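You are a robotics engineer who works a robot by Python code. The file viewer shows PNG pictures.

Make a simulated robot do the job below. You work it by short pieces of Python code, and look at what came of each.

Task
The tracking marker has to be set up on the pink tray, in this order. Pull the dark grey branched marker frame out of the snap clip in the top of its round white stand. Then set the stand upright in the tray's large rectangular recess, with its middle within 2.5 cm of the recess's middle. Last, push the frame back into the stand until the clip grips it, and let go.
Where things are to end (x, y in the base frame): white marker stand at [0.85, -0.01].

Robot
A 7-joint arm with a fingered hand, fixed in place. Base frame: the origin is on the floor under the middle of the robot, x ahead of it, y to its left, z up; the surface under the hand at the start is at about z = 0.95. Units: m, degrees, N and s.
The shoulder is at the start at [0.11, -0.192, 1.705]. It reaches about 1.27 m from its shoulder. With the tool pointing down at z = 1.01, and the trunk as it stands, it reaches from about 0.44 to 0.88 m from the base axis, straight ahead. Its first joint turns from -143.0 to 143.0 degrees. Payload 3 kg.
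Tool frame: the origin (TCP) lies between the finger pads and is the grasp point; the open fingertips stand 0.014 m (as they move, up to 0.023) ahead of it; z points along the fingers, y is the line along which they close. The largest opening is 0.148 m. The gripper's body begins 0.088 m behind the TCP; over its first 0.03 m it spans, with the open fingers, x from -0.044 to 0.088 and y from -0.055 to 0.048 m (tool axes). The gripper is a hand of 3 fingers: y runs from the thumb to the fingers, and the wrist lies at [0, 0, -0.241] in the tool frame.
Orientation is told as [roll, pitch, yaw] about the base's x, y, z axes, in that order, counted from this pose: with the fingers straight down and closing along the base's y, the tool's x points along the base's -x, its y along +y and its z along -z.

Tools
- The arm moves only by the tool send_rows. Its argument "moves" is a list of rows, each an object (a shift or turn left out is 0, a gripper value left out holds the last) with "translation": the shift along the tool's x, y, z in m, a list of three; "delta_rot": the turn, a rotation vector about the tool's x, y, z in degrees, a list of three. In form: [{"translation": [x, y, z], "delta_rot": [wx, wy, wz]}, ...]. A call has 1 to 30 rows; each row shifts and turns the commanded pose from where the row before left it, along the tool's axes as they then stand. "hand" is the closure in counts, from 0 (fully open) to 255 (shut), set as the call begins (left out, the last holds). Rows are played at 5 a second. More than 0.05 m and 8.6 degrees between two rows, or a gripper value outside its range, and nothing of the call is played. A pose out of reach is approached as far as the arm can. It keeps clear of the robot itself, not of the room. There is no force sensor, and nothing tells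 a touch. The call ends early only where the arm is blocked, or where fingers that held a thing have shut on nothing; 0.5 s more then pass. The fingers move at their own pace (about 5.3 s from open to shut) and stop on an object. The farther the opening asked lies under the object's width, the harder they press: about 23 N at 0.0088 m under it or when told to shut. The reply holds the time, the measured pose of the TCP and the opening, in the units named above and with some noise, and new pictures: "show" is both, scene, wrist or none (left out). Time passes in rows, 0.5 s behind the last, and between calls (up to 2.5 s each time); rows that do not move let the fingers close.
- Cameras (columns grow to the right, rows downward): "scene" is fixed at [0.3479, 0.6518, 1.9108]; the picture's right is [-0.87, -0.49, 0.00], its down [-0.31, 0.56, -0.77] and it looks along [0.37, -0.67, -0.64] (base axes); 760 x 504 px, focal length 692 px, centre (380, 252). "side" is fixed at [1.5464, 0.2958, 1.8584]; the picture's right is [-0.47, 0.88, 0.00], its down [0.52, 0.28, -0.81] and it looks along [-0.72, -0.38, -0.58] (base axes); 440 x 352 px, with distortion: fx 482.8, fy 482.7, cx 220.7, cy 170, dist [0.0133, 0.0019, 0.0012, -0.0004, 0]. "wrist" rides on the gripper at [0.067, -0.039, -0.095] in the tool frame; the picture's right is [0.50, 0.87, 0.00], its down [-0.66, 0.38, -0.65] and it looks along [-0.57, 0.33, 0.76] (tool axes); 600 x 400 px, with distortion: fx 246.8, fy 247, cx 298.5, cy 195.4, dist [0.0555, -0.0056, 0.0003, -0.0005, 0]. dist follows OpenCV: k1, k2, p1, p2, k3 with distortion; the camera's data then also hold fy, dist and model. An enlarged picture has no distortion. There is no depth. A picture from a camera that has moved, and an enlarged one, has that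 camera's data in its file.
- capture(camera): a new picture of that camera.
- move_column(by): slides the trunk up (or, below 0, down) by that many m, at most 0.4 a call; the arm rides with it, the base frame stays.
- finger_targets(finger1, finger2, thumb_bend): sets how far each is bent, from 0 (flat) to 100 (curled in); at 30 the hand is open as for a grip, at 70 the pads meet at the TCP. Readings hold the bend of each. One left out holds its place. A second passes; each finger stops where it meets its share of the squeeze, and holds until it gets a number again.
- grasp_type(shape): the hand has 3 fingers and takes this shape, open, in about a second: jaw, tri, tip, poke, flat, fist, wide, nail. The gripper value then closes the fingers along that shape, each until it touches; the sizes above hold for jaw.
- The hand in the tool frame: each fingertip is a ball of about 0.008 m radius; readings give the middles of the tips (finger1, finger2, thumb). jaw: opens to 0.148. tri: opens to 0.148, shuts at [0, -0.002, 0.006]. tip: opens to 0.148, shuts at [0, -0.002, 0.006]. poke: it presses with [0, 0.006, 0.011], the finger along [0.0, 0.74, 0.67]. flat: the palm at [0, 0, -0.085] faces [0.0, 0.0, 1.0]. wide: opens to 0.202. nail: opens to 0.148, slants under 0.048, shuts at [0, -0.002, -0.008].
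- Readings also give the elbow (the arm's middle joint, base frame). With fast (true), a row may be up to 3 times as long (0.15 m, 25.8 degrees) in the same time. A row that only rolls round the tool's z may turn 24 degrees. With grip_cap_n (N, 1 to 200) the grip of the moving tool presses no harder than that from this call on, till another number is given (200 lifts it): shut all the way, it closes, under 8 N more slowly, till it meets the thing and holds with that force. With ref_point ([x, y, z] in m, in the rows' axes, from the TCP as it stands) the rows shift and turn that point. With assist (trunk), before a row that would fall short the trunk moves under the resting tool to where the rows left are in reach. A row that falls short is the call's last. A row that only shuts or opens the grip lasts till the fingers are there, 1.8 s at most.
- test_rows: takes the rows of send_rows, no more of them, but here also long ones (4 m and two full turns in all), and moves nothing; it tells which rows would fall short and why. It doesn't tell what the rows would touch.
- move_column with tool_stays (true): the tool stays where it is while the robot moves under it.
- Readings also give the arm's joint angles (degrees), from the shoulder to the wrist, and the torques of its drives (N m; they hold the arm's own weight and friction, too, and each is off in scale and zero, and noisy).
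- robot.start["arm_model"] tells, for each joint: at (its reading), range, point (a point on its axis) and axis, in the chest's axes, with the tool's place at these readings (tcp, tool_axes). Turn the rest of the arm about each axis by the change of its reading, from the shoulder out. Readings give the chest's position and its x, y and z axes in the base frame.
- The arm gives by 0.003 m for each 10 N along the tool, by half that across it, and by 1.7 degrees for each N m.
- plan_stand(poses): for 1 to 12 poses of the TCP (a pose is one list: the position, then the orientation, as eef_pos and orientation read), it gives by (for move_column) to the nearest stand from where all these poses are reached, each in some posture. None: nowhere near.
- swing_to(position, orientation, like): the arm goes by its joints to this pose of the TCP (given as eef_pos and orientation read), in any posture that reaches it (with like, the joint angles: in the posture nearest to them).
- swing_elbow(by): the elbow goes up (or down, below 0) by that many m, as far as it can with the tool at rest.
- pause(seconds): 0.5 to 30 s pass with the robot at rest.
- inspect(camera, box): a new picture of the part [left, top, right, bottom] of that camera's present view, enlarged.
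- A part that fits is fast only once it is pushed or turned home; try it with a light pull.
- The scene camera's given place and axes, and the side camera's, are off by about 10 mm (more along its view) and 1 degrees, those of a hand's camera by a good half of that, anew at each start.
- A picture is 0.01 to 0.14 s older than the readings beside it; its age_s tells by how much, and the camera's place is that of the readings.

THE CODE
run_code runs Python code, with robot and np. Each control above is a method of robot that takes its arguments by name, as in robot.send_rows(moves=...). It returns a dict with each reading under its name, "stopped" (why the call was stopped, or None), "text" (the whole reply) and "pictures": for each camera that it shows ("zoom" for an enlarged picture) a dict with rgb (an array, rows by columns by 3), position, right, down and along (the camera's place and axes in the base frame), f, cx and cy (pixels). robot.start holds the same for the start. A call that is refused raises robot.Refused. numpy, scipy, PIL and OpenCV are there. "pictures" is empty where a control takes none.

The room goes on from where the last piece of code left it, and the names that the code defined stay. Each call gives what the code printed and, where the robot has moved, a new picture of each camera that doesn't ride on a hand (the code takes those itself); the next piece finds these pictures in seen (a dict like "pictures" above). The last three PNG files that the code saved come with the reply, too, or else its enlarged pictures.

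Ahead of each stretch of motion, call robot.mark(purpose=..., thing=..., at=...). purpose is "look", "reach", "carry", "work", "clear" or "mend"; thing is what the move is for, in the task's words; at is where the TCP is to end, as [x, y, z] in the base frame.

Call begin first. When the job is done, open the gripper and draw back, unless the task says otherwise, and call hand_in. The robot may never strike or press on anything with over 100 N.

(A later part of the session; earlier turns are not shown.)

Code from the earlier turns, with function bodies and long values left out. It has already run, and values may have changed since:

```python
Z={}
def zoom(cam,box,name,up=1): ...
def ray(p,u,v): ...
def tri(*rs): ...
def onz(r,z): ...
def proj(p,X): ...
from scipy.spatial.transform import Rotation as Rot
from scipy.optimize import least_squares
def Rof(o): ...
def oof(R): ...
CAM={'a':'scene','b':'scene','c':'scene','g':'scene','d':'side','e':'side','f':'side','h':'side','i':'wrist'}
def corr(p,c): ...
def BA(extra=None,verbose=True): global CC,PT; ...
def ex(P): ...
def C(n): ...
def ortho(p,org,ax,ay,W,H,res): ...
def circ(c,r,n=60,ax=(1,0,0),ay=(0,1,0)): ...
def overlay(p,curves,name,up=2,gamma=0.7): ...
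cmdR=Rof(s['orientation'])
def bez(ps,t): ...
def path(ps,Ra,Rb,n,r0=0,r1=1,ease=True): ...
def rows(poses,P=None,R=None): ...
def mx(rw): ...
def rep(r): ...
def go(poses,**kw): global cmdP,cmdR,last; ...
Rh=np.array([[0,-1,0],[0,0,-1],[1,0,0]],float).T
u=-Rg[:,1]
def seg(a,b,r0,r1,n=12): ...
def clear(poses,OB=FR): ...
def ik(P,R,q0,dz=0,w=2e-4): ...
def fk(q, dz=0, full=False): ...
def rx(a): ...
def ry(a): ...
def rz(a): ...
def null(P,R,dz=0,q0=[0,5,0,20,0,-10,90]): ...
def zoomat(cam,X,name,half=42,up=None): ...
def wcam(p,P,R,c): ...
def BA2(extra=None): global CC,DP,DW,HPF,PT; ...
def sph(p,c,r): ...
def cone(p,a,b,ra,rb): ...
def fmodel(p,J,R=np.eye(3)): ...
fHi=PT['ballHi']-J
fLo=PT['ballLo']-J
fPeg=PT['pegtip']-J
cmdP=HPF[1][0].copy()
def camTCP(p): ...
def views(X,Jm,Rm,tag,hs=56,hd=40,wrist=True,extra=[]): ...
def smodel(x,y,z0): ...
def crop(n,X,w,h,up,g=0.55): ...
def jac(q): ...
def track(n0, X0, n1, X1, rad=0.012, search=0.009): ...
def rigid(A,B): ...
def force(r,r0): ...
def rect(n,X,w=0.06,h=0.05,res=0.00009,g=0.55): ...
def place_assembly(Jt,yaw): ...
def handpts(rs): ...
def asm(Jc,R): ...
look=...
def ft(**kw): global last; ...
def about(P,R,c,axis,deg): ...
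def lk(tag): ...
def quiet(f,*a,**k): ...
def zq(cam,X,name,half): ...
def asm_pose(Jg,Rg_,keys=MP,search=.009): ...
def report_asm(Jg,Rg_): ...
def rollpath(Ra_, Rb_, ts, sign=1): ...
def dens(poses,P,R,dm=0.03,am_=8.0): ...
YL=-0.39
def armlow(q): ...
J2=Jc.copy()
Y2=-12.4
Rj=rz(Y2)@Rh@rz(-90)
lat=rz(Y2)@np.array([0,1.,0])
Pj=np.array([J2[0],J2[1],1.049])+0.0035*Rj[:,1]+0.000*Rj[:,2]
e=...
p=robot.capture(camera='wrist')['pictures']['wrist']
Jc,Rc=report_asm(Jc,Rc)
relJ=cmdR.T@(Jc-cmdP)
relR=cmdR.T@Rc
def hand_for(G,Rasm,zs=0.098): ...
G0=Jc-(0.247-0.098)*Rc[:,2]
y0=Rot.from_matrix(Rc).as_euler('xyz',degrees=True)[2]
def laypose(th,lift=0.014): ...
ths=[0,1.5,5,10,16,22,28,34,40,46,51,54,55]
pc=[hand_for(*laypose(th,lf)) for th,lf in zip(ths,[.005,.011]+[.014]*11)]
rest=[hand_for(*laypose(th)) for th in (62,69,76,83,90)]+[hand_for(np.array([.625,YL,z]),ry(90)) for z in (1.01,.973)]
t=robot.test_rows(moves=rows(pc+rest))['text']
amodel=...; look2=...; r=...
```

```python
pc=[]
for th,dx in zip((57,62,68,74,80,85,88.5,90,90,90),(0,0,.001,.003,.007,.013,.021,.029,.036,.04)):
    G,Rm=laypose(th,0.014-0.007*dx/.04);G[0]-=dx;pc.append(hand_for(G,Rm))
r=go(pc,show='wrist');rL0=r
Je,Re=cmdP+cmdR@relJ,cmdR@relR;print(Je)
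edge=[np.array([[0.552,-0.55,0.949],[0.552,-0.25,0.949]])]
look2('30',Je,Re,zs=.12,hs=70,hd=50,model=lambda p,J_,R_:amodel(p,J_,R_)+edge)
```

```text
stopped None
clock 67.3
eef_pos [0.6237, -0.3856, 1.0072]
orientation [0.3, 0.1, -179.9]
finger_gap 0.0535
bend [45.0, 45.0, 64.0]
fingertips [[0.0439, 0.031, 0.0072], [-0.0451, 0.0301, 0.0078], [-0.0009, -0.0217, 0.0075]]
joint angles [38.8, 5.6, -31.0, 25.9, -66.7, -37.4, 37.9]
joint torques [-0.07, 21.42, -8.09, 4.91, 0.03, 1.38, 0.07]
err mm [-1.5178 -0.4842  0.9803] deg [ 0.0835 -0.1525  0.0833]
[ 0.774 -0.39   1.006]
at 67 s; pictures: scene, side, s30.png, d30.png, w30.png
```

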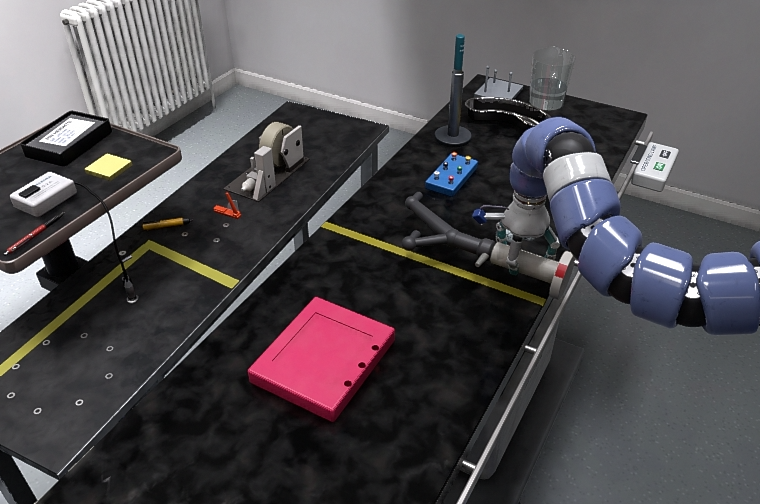

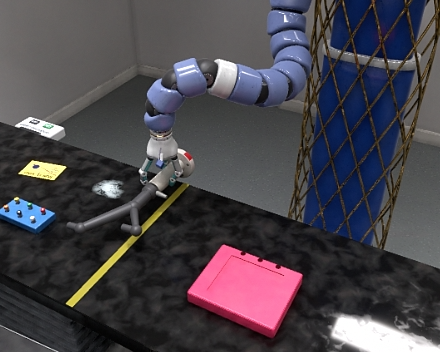

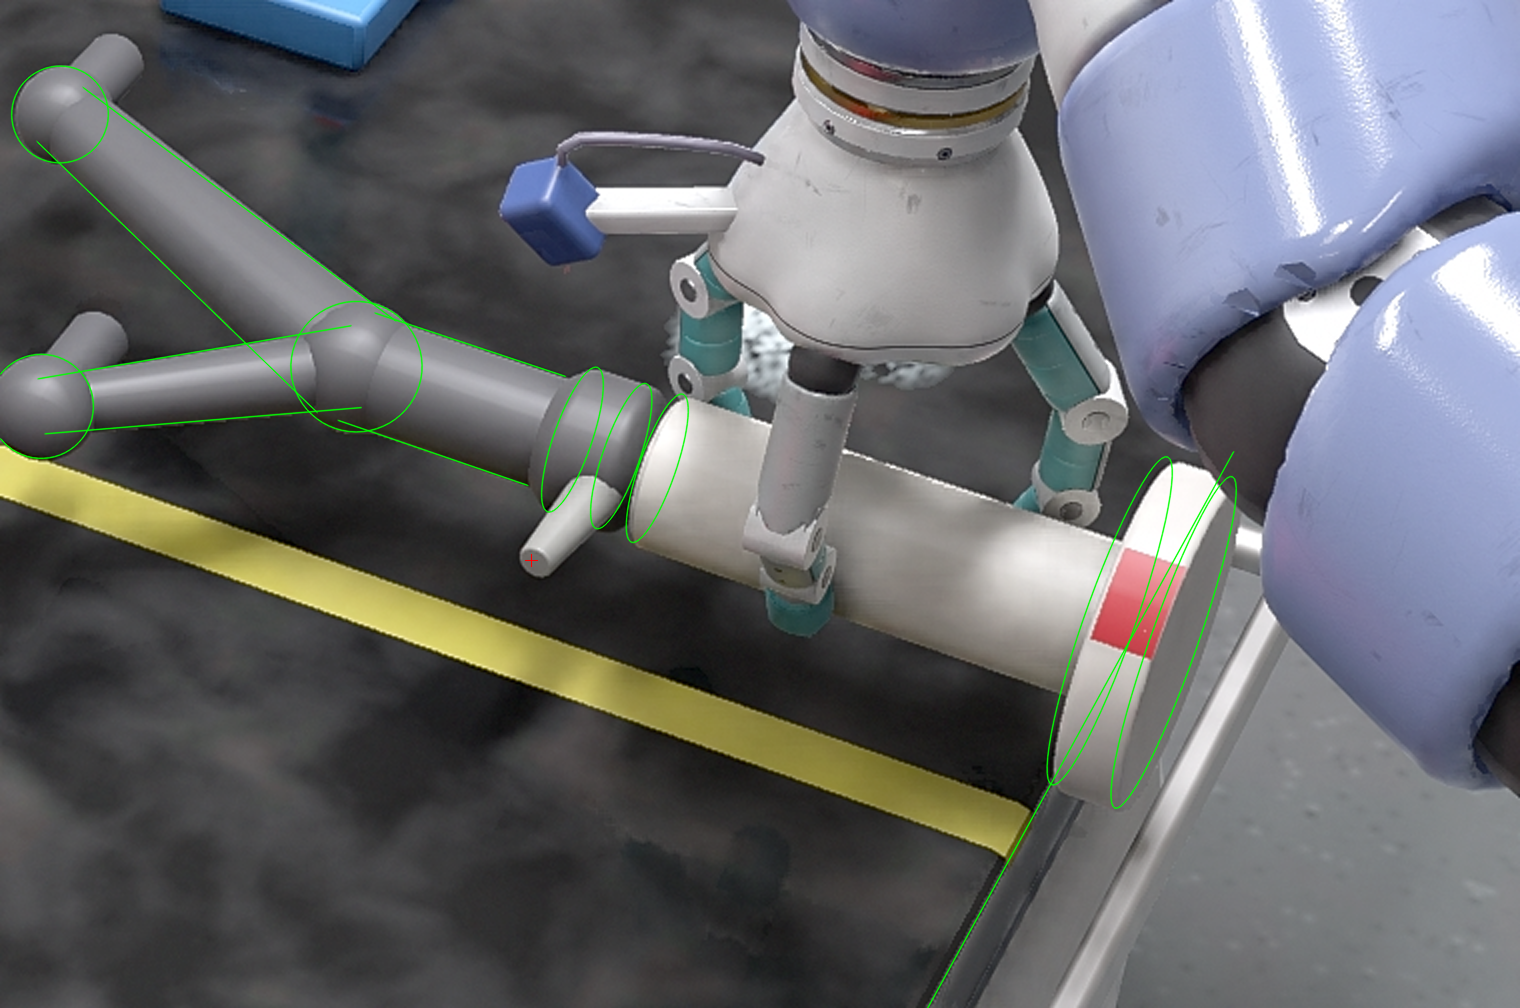

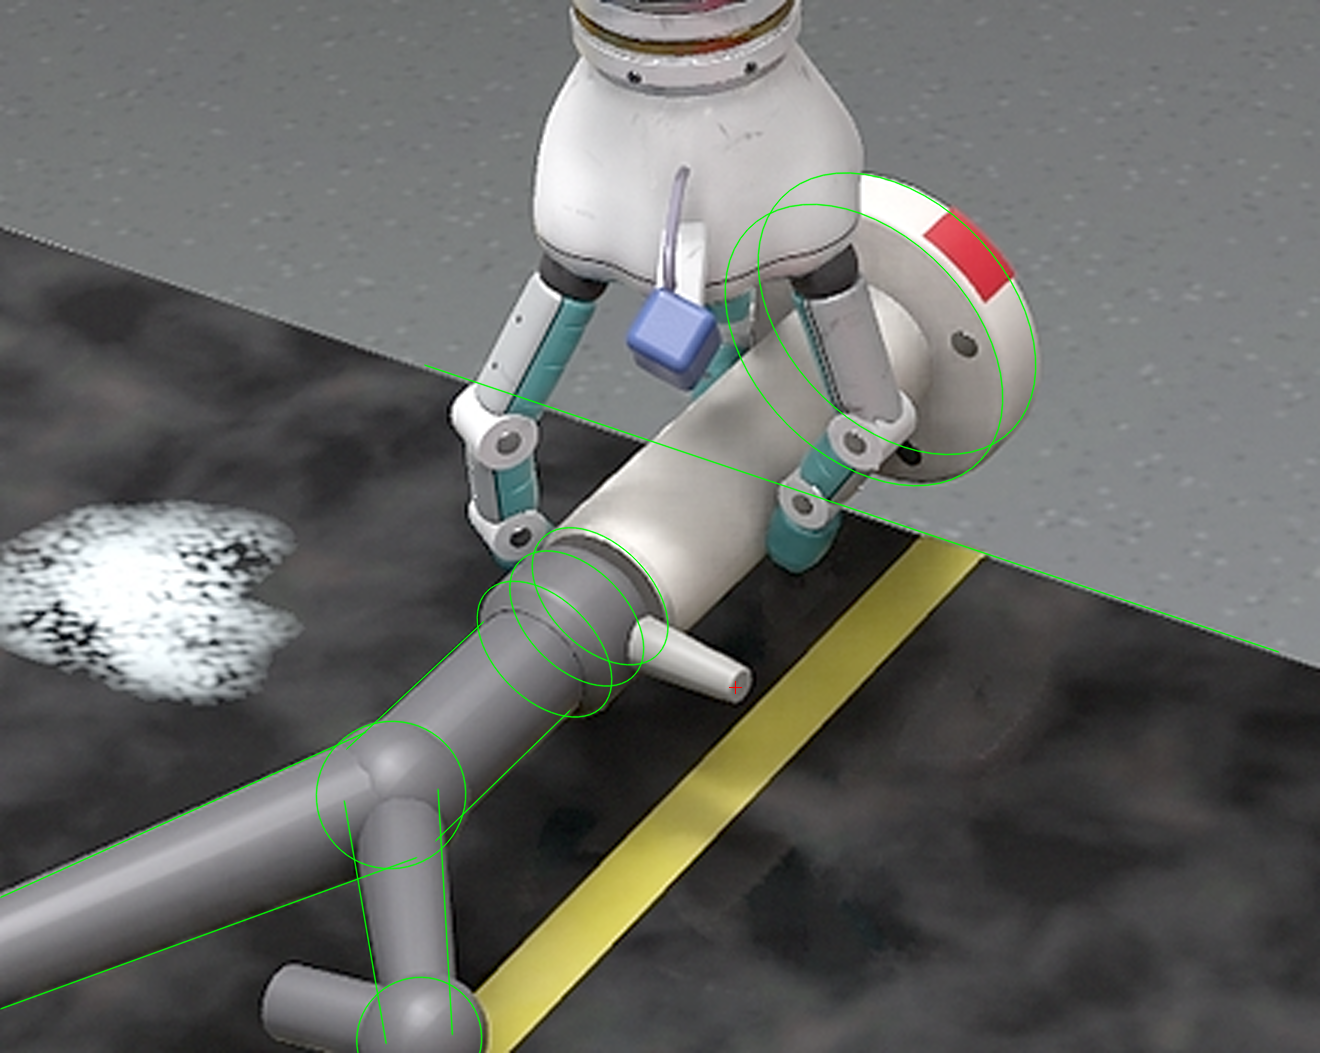

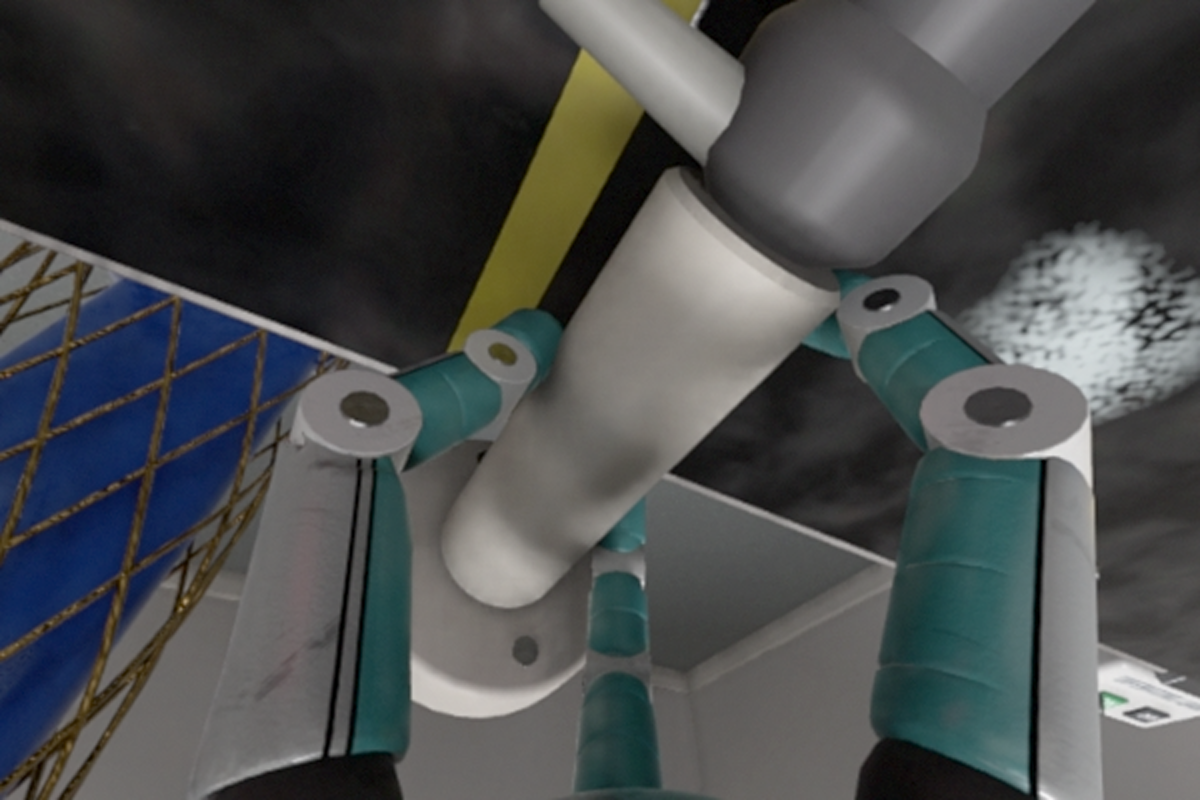

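```python
pc=[hand_for(np.array([x,YL,z]),ry(90)) for x,z in ((.625,1.001),(.625,.993),(.6255,.986),(.627,.980),(.628,.976),(.6285,.9735),(.6285,.9715))]
r=go(pc);print('dF',force(r,rL0))
Je,Re=cmdP+cmdR@relJ,cmdR@relR;Je[2]=0.9732;print(Je)
look2('31',Je,Re,zs=.12,hs=70,hd=50,model=lambda p,J_,R_:amodel(p,J_,R_)+edge)
```

```text
stopped None
clock 69.0
eef_pos [0.628, -0.3841, 0.9735]
orientation [0.3, 0.0, -179.9]
finger_gap 0.0533
bend [46.0, 45.0, 64.0]
fingertips [[0.0439, 0.031, 0.0072], [-0.0451, 0.0301, 0.0078], [-0.0009, -0.0217, 0.0075]]
joint angles [41.9, 4.9, -30.5, 24.6, -63.5, -36.1, 40.3]
joint torques [0.5, 12.15, -6.78, 2.29, -0.12, 0.21, 0.0]
err mm [-0.7178  1.0158  1.7803] deg [ 0.0834 -0.0525  0.0832]
dF [ -2.2735   1.6463 -14.203 ]
[ 0.7775 -0.39    0.9732]
at 69 s; pictures: scene, side, s31.png, d31.png, w31.png
```

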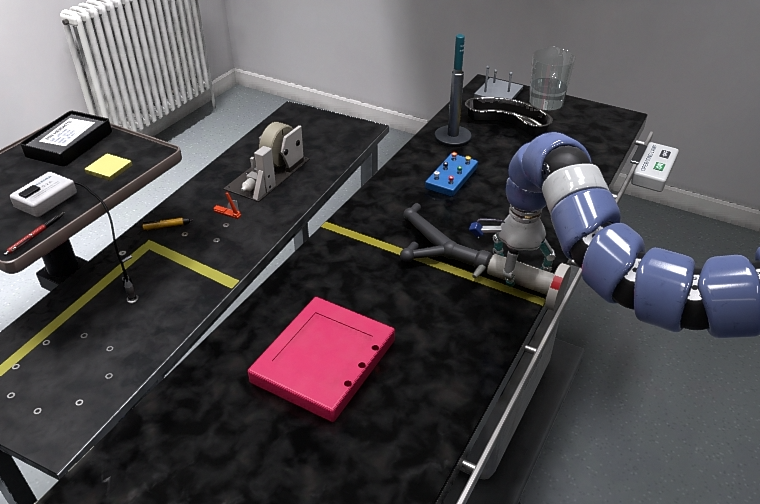

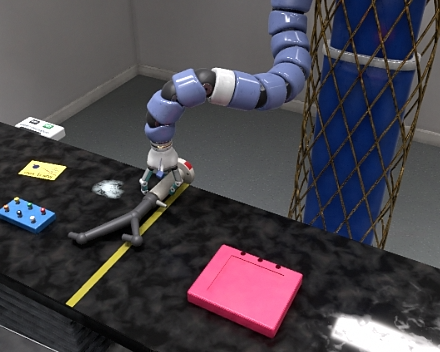

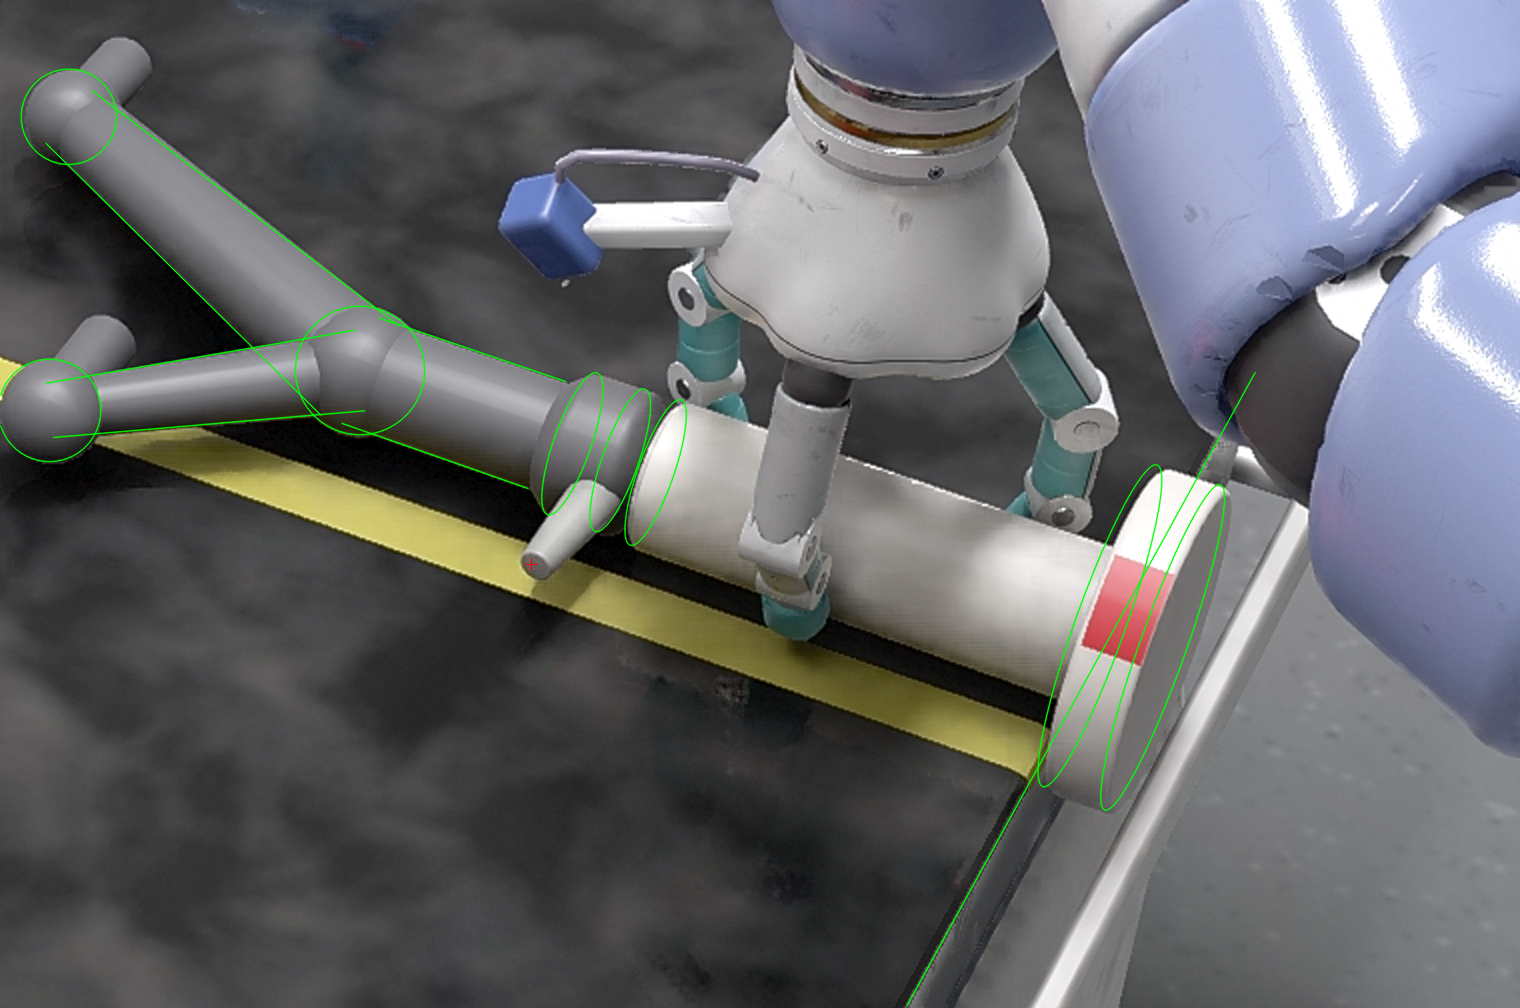

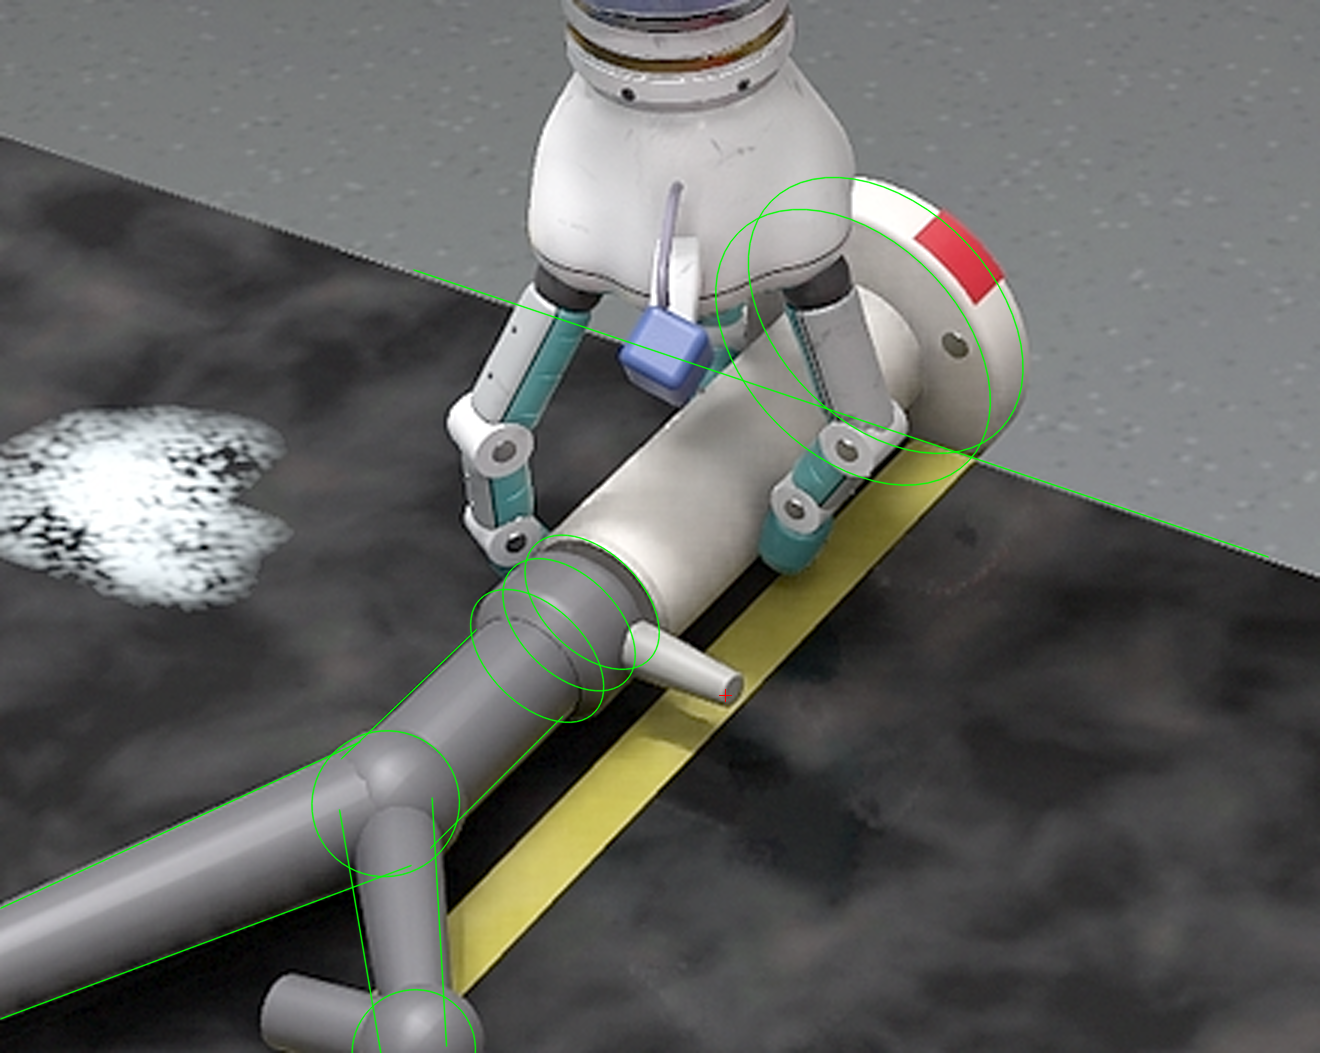

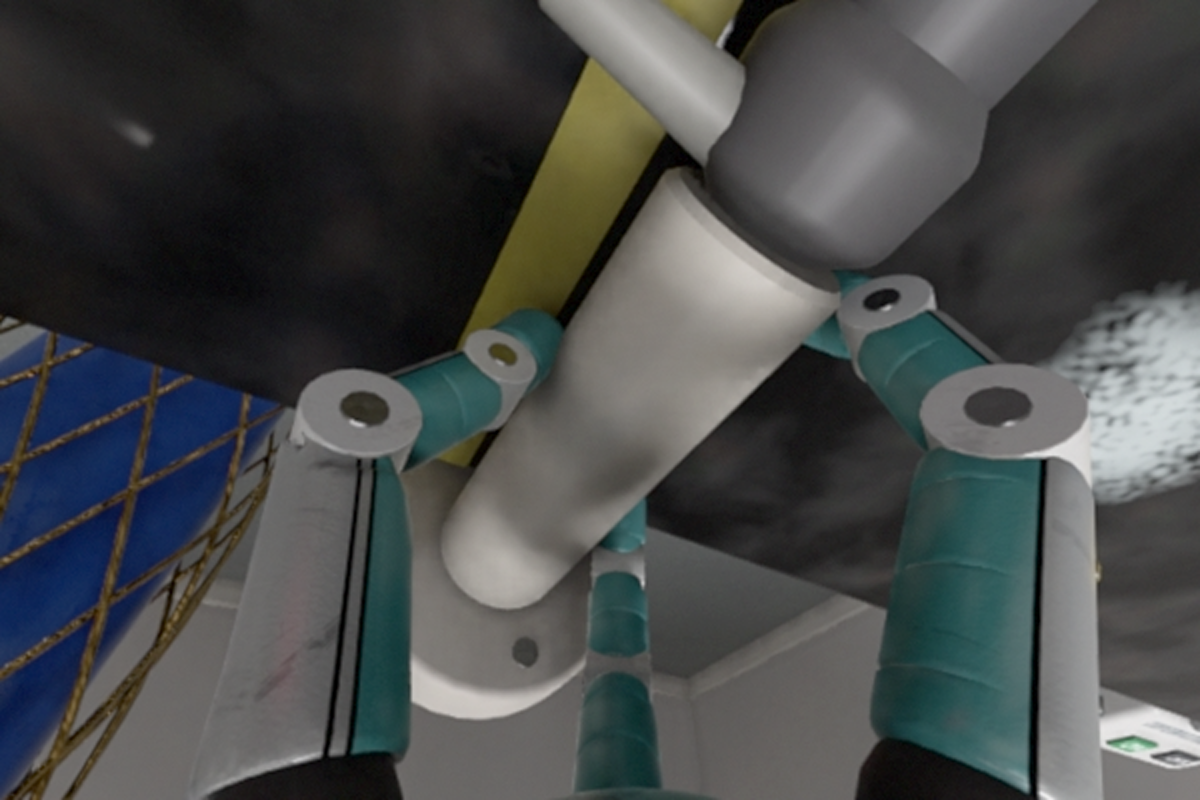

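```python
r=ft(finger1=41,finger2=41,thumb_bend=48)
look2('32',Je,Re,zs=.2,hs=76,hd=56,model=lambda p,J_,R_:amodel(p,J_,R_)+edge)
```

```text
{'finger1': 41, 'finger2': 41, 'thumb_bend': 48} -> None 70.3 [41.0, 42.0, 48.0] [61.3, 59.7, 49.7] [[0.0528, 0.0311, 0.0062], [-0.0517, 0.0299, 0.006], [0.0006, -0.0497, 0.0058]] F [3.9509 4.9922 3.7565]
at 70 s; pictures: scene, side, s32.png, d32.png, w32.png
```

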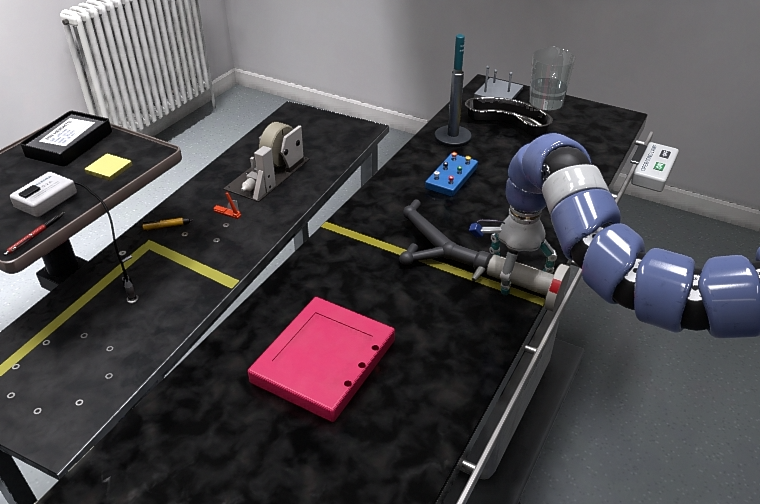

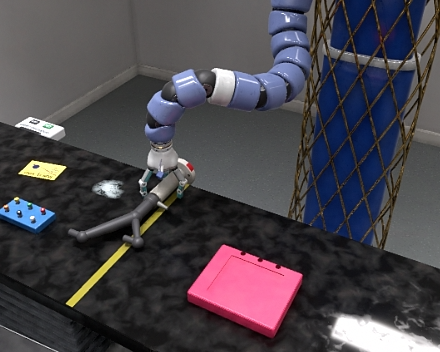

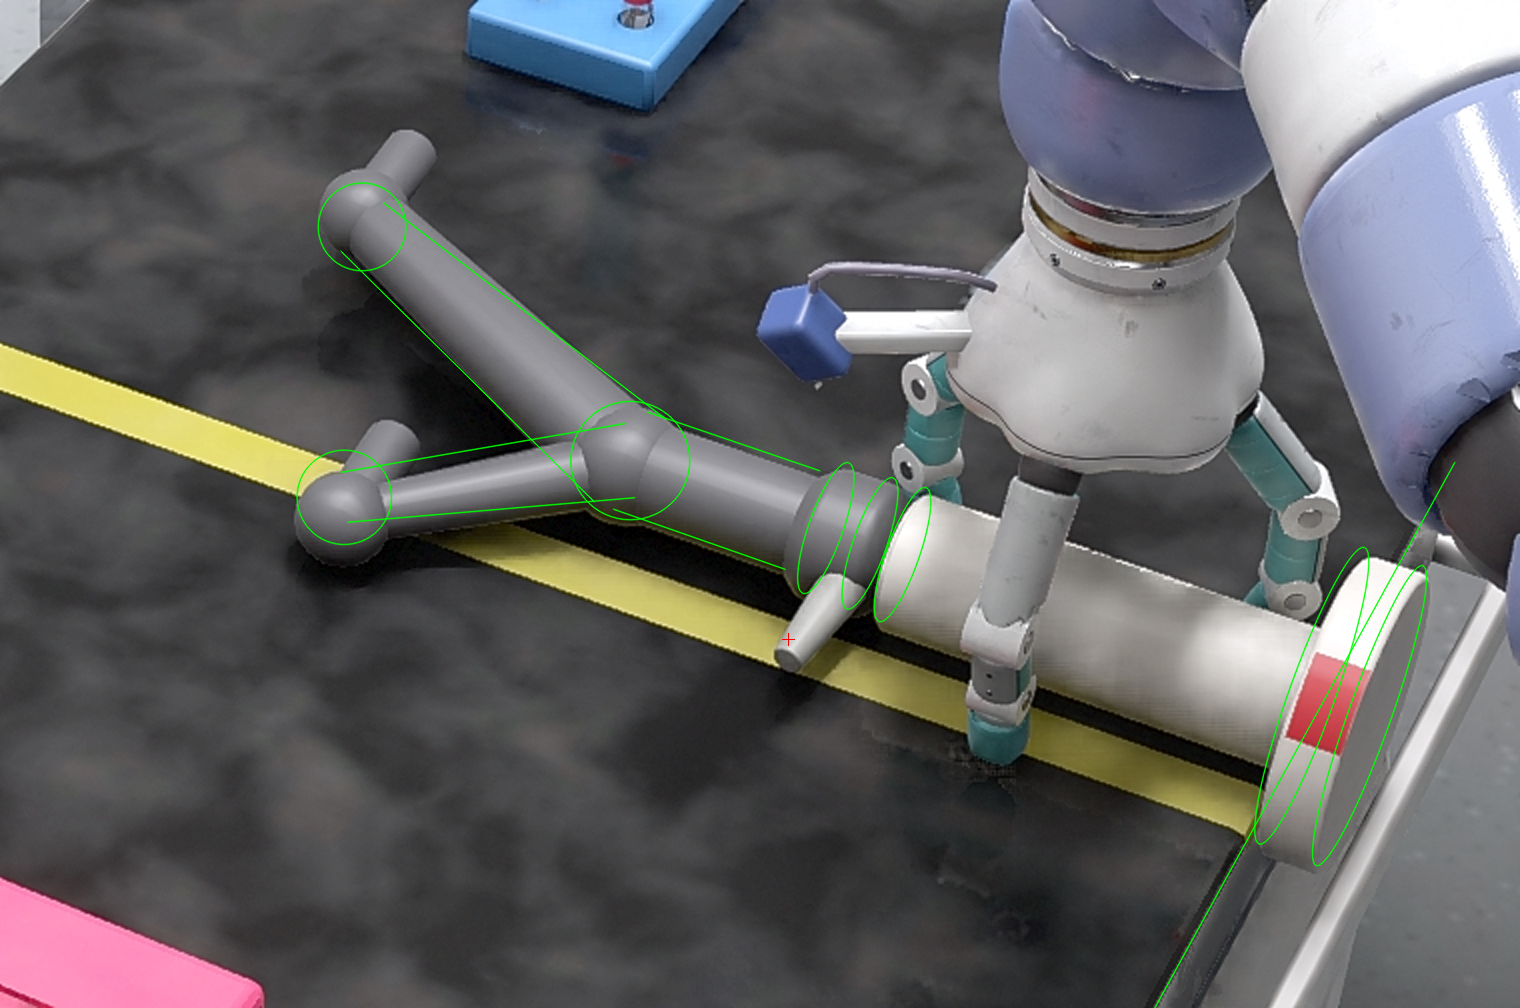

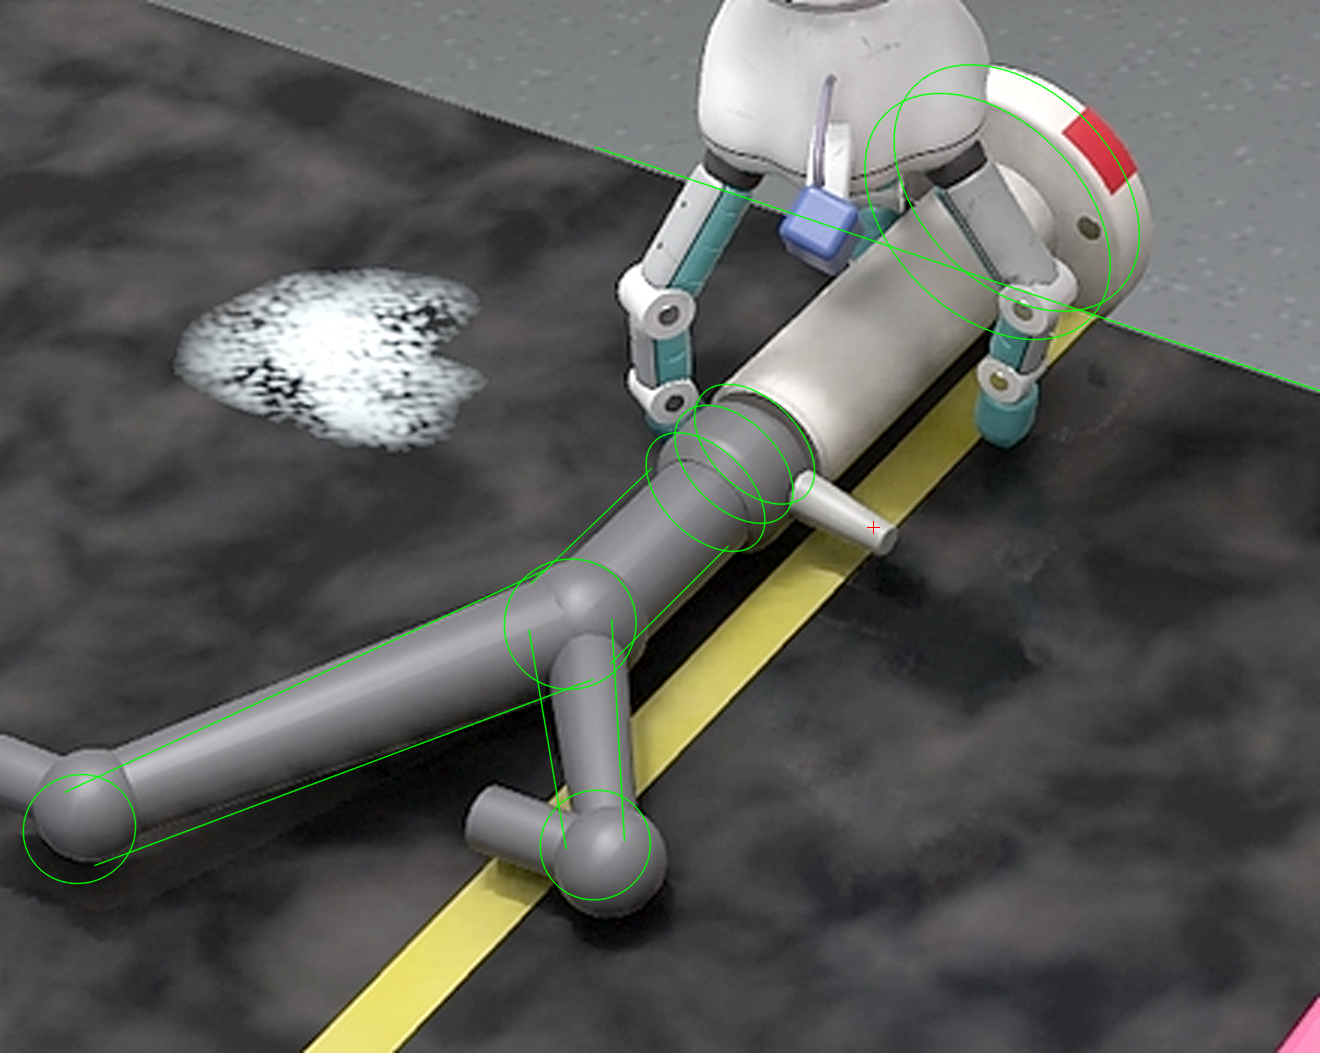

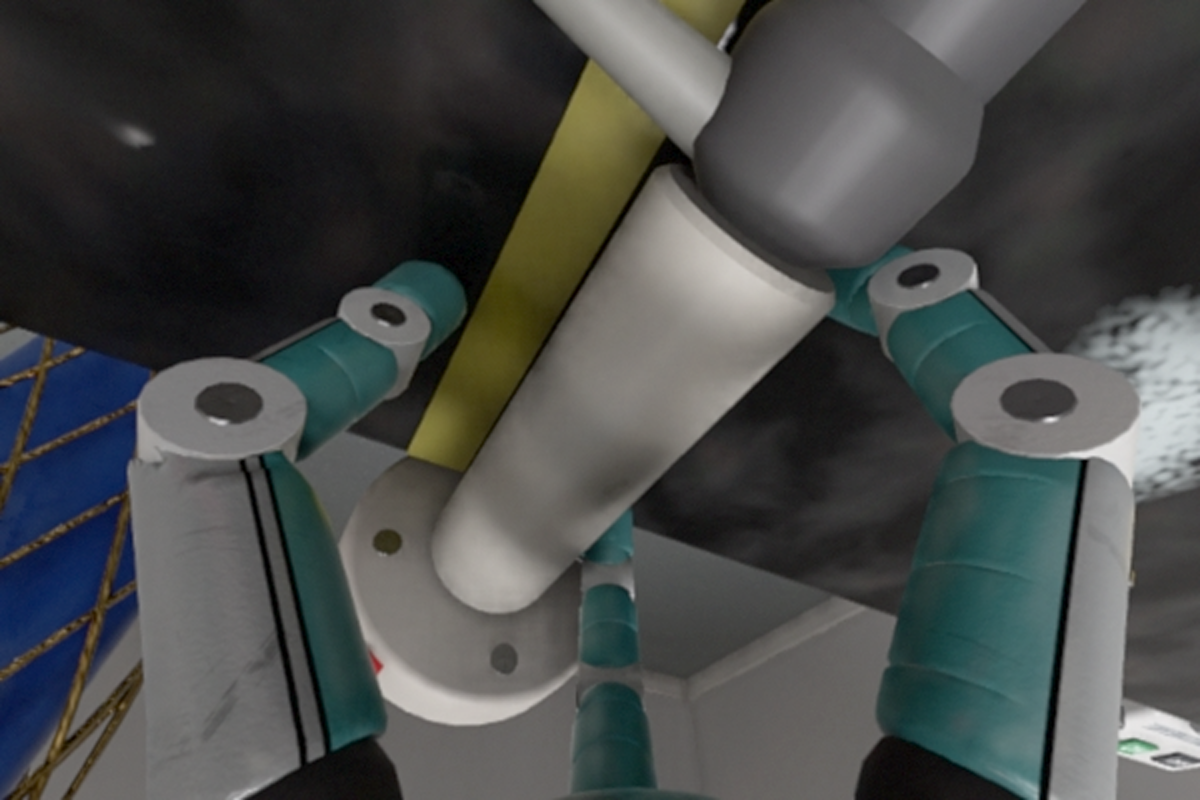

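```python
def fitframe(obs,Jg,Rg_):
    # obs: (model point, picture, u, v)
    def res(x):
        R=Rot.from_rotvec(x[3:]).as_matrix()@Rg_
        return np.concatenate([(proj(C(n),Jg+x[:3]+R@v)[0]-[a,b]) for v,n,a,b in obs])
    o=least_squares(res,np.zeros(6),x_scale=.01);print('res px',np.abs(o.fun).max().round(1))
    return Jg+o.x[:3],Rot.from_rotvec(o.x[3:]).as_matrix()@Rg_
J3,R3=fitframe([(fHi,'s32',366/2,213/2),(fLo,'s32',342/2,518/2),(fPeg,'s32',788/2,660/2),(fHi,'d32',91/3,804/3),(fLo,'d32',610/3,862/3),(fPeg,'d32',886/3,540/3)],Je,Re)
print(J3,Rot.from_matrix(R3@ry(90).T).as_rotvec(degrees=True))
Rg1=rx(-9.8)@Rh@rz(-120)
def forkgrip(Jm,Rm): return Jm+Rm@(0.0068*u-np.array([0.003,0,0])),Rm@Rg1
Pf,Rf=forkgrip(J3,R3)
Pf0,Rf0=forkgrip(J3,rx(3)@R3)
pc=[(cmdP+[0,-.001,.008],cmdR),(cmdP+[0,-.001,.022],cmdR)]+path([cmdP+[0,-.001,.022],cmdP+[0,0,.085],Pf0+[0,0,.085],Pf0-0.045*Rf0[:,2]],cmdR,Rf0,11,0.1,0.9,False)
HD=handpts([.061,.06,.05]);cl=clear(pc,asm(J3,R3));print(cl,mx(rows(pc)))
t=robot.test_rows(moves=rows(pc+[(Pf,Rf),(Pf+[.07,0,0],Rf)]))['text'];print(t)
if t.startswith('every'):
    robot.mark(purpose='reach',thing='dark grey branched marker frame',at=[float(a) for a in Pf])
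    r=go(pc,show='wrist')
    look2('33',J3,R3,zs=.25,hs=64,hd=48,model=lambda p,J_,R_:amodel(p,J_,R_)+edge)
```

```text
res px 1.1
[ 0.7754 -0.3864  0.9742] [-6.6612  0.23   -0.3863]
[0.0, 0.003, 0.012, 0.019, 0.028, 0.037, 0.041, 0.04, 0.041, 0.041, 0.041, 0.038, 0.028] (np.float64(0.02099806403525564), np.float64(4.492410745296628))
every row is in reach
fingertips at the last pose, as now bent (base frame): [[0.911, -0.376, 0.97], [0.829, -0.442, 0.978], [0.819, -0.347, 0.967]]
stopped None
clock 73.6
eef_pos [0.7811, -0.3833, 1.0231]
orientation [2.5, -2.5, -140.8]
finger_gap 0.0806
bend [41.0, 41.0, 48.0]
fingertips [[0.0542, 0.0306, 0.0062], [-0.0529, 0.031, 0.0059], [-0.0003, -0.0491, 0.0062]]
joint angles [52.0, 13.0, -30.0, 13.6, -48.2, -35.2, 29.4]
joint torques [-0.53, 16.46, -10.82, 1.09, -0.16, 0.17, -0.03]
err mm [-1.186  -1.1106  1.0838] deg [ 0.1425  0.0931 -0.1686]
at 74 s; pictures: scene, side, s33.png, d33.png, w33.png
```

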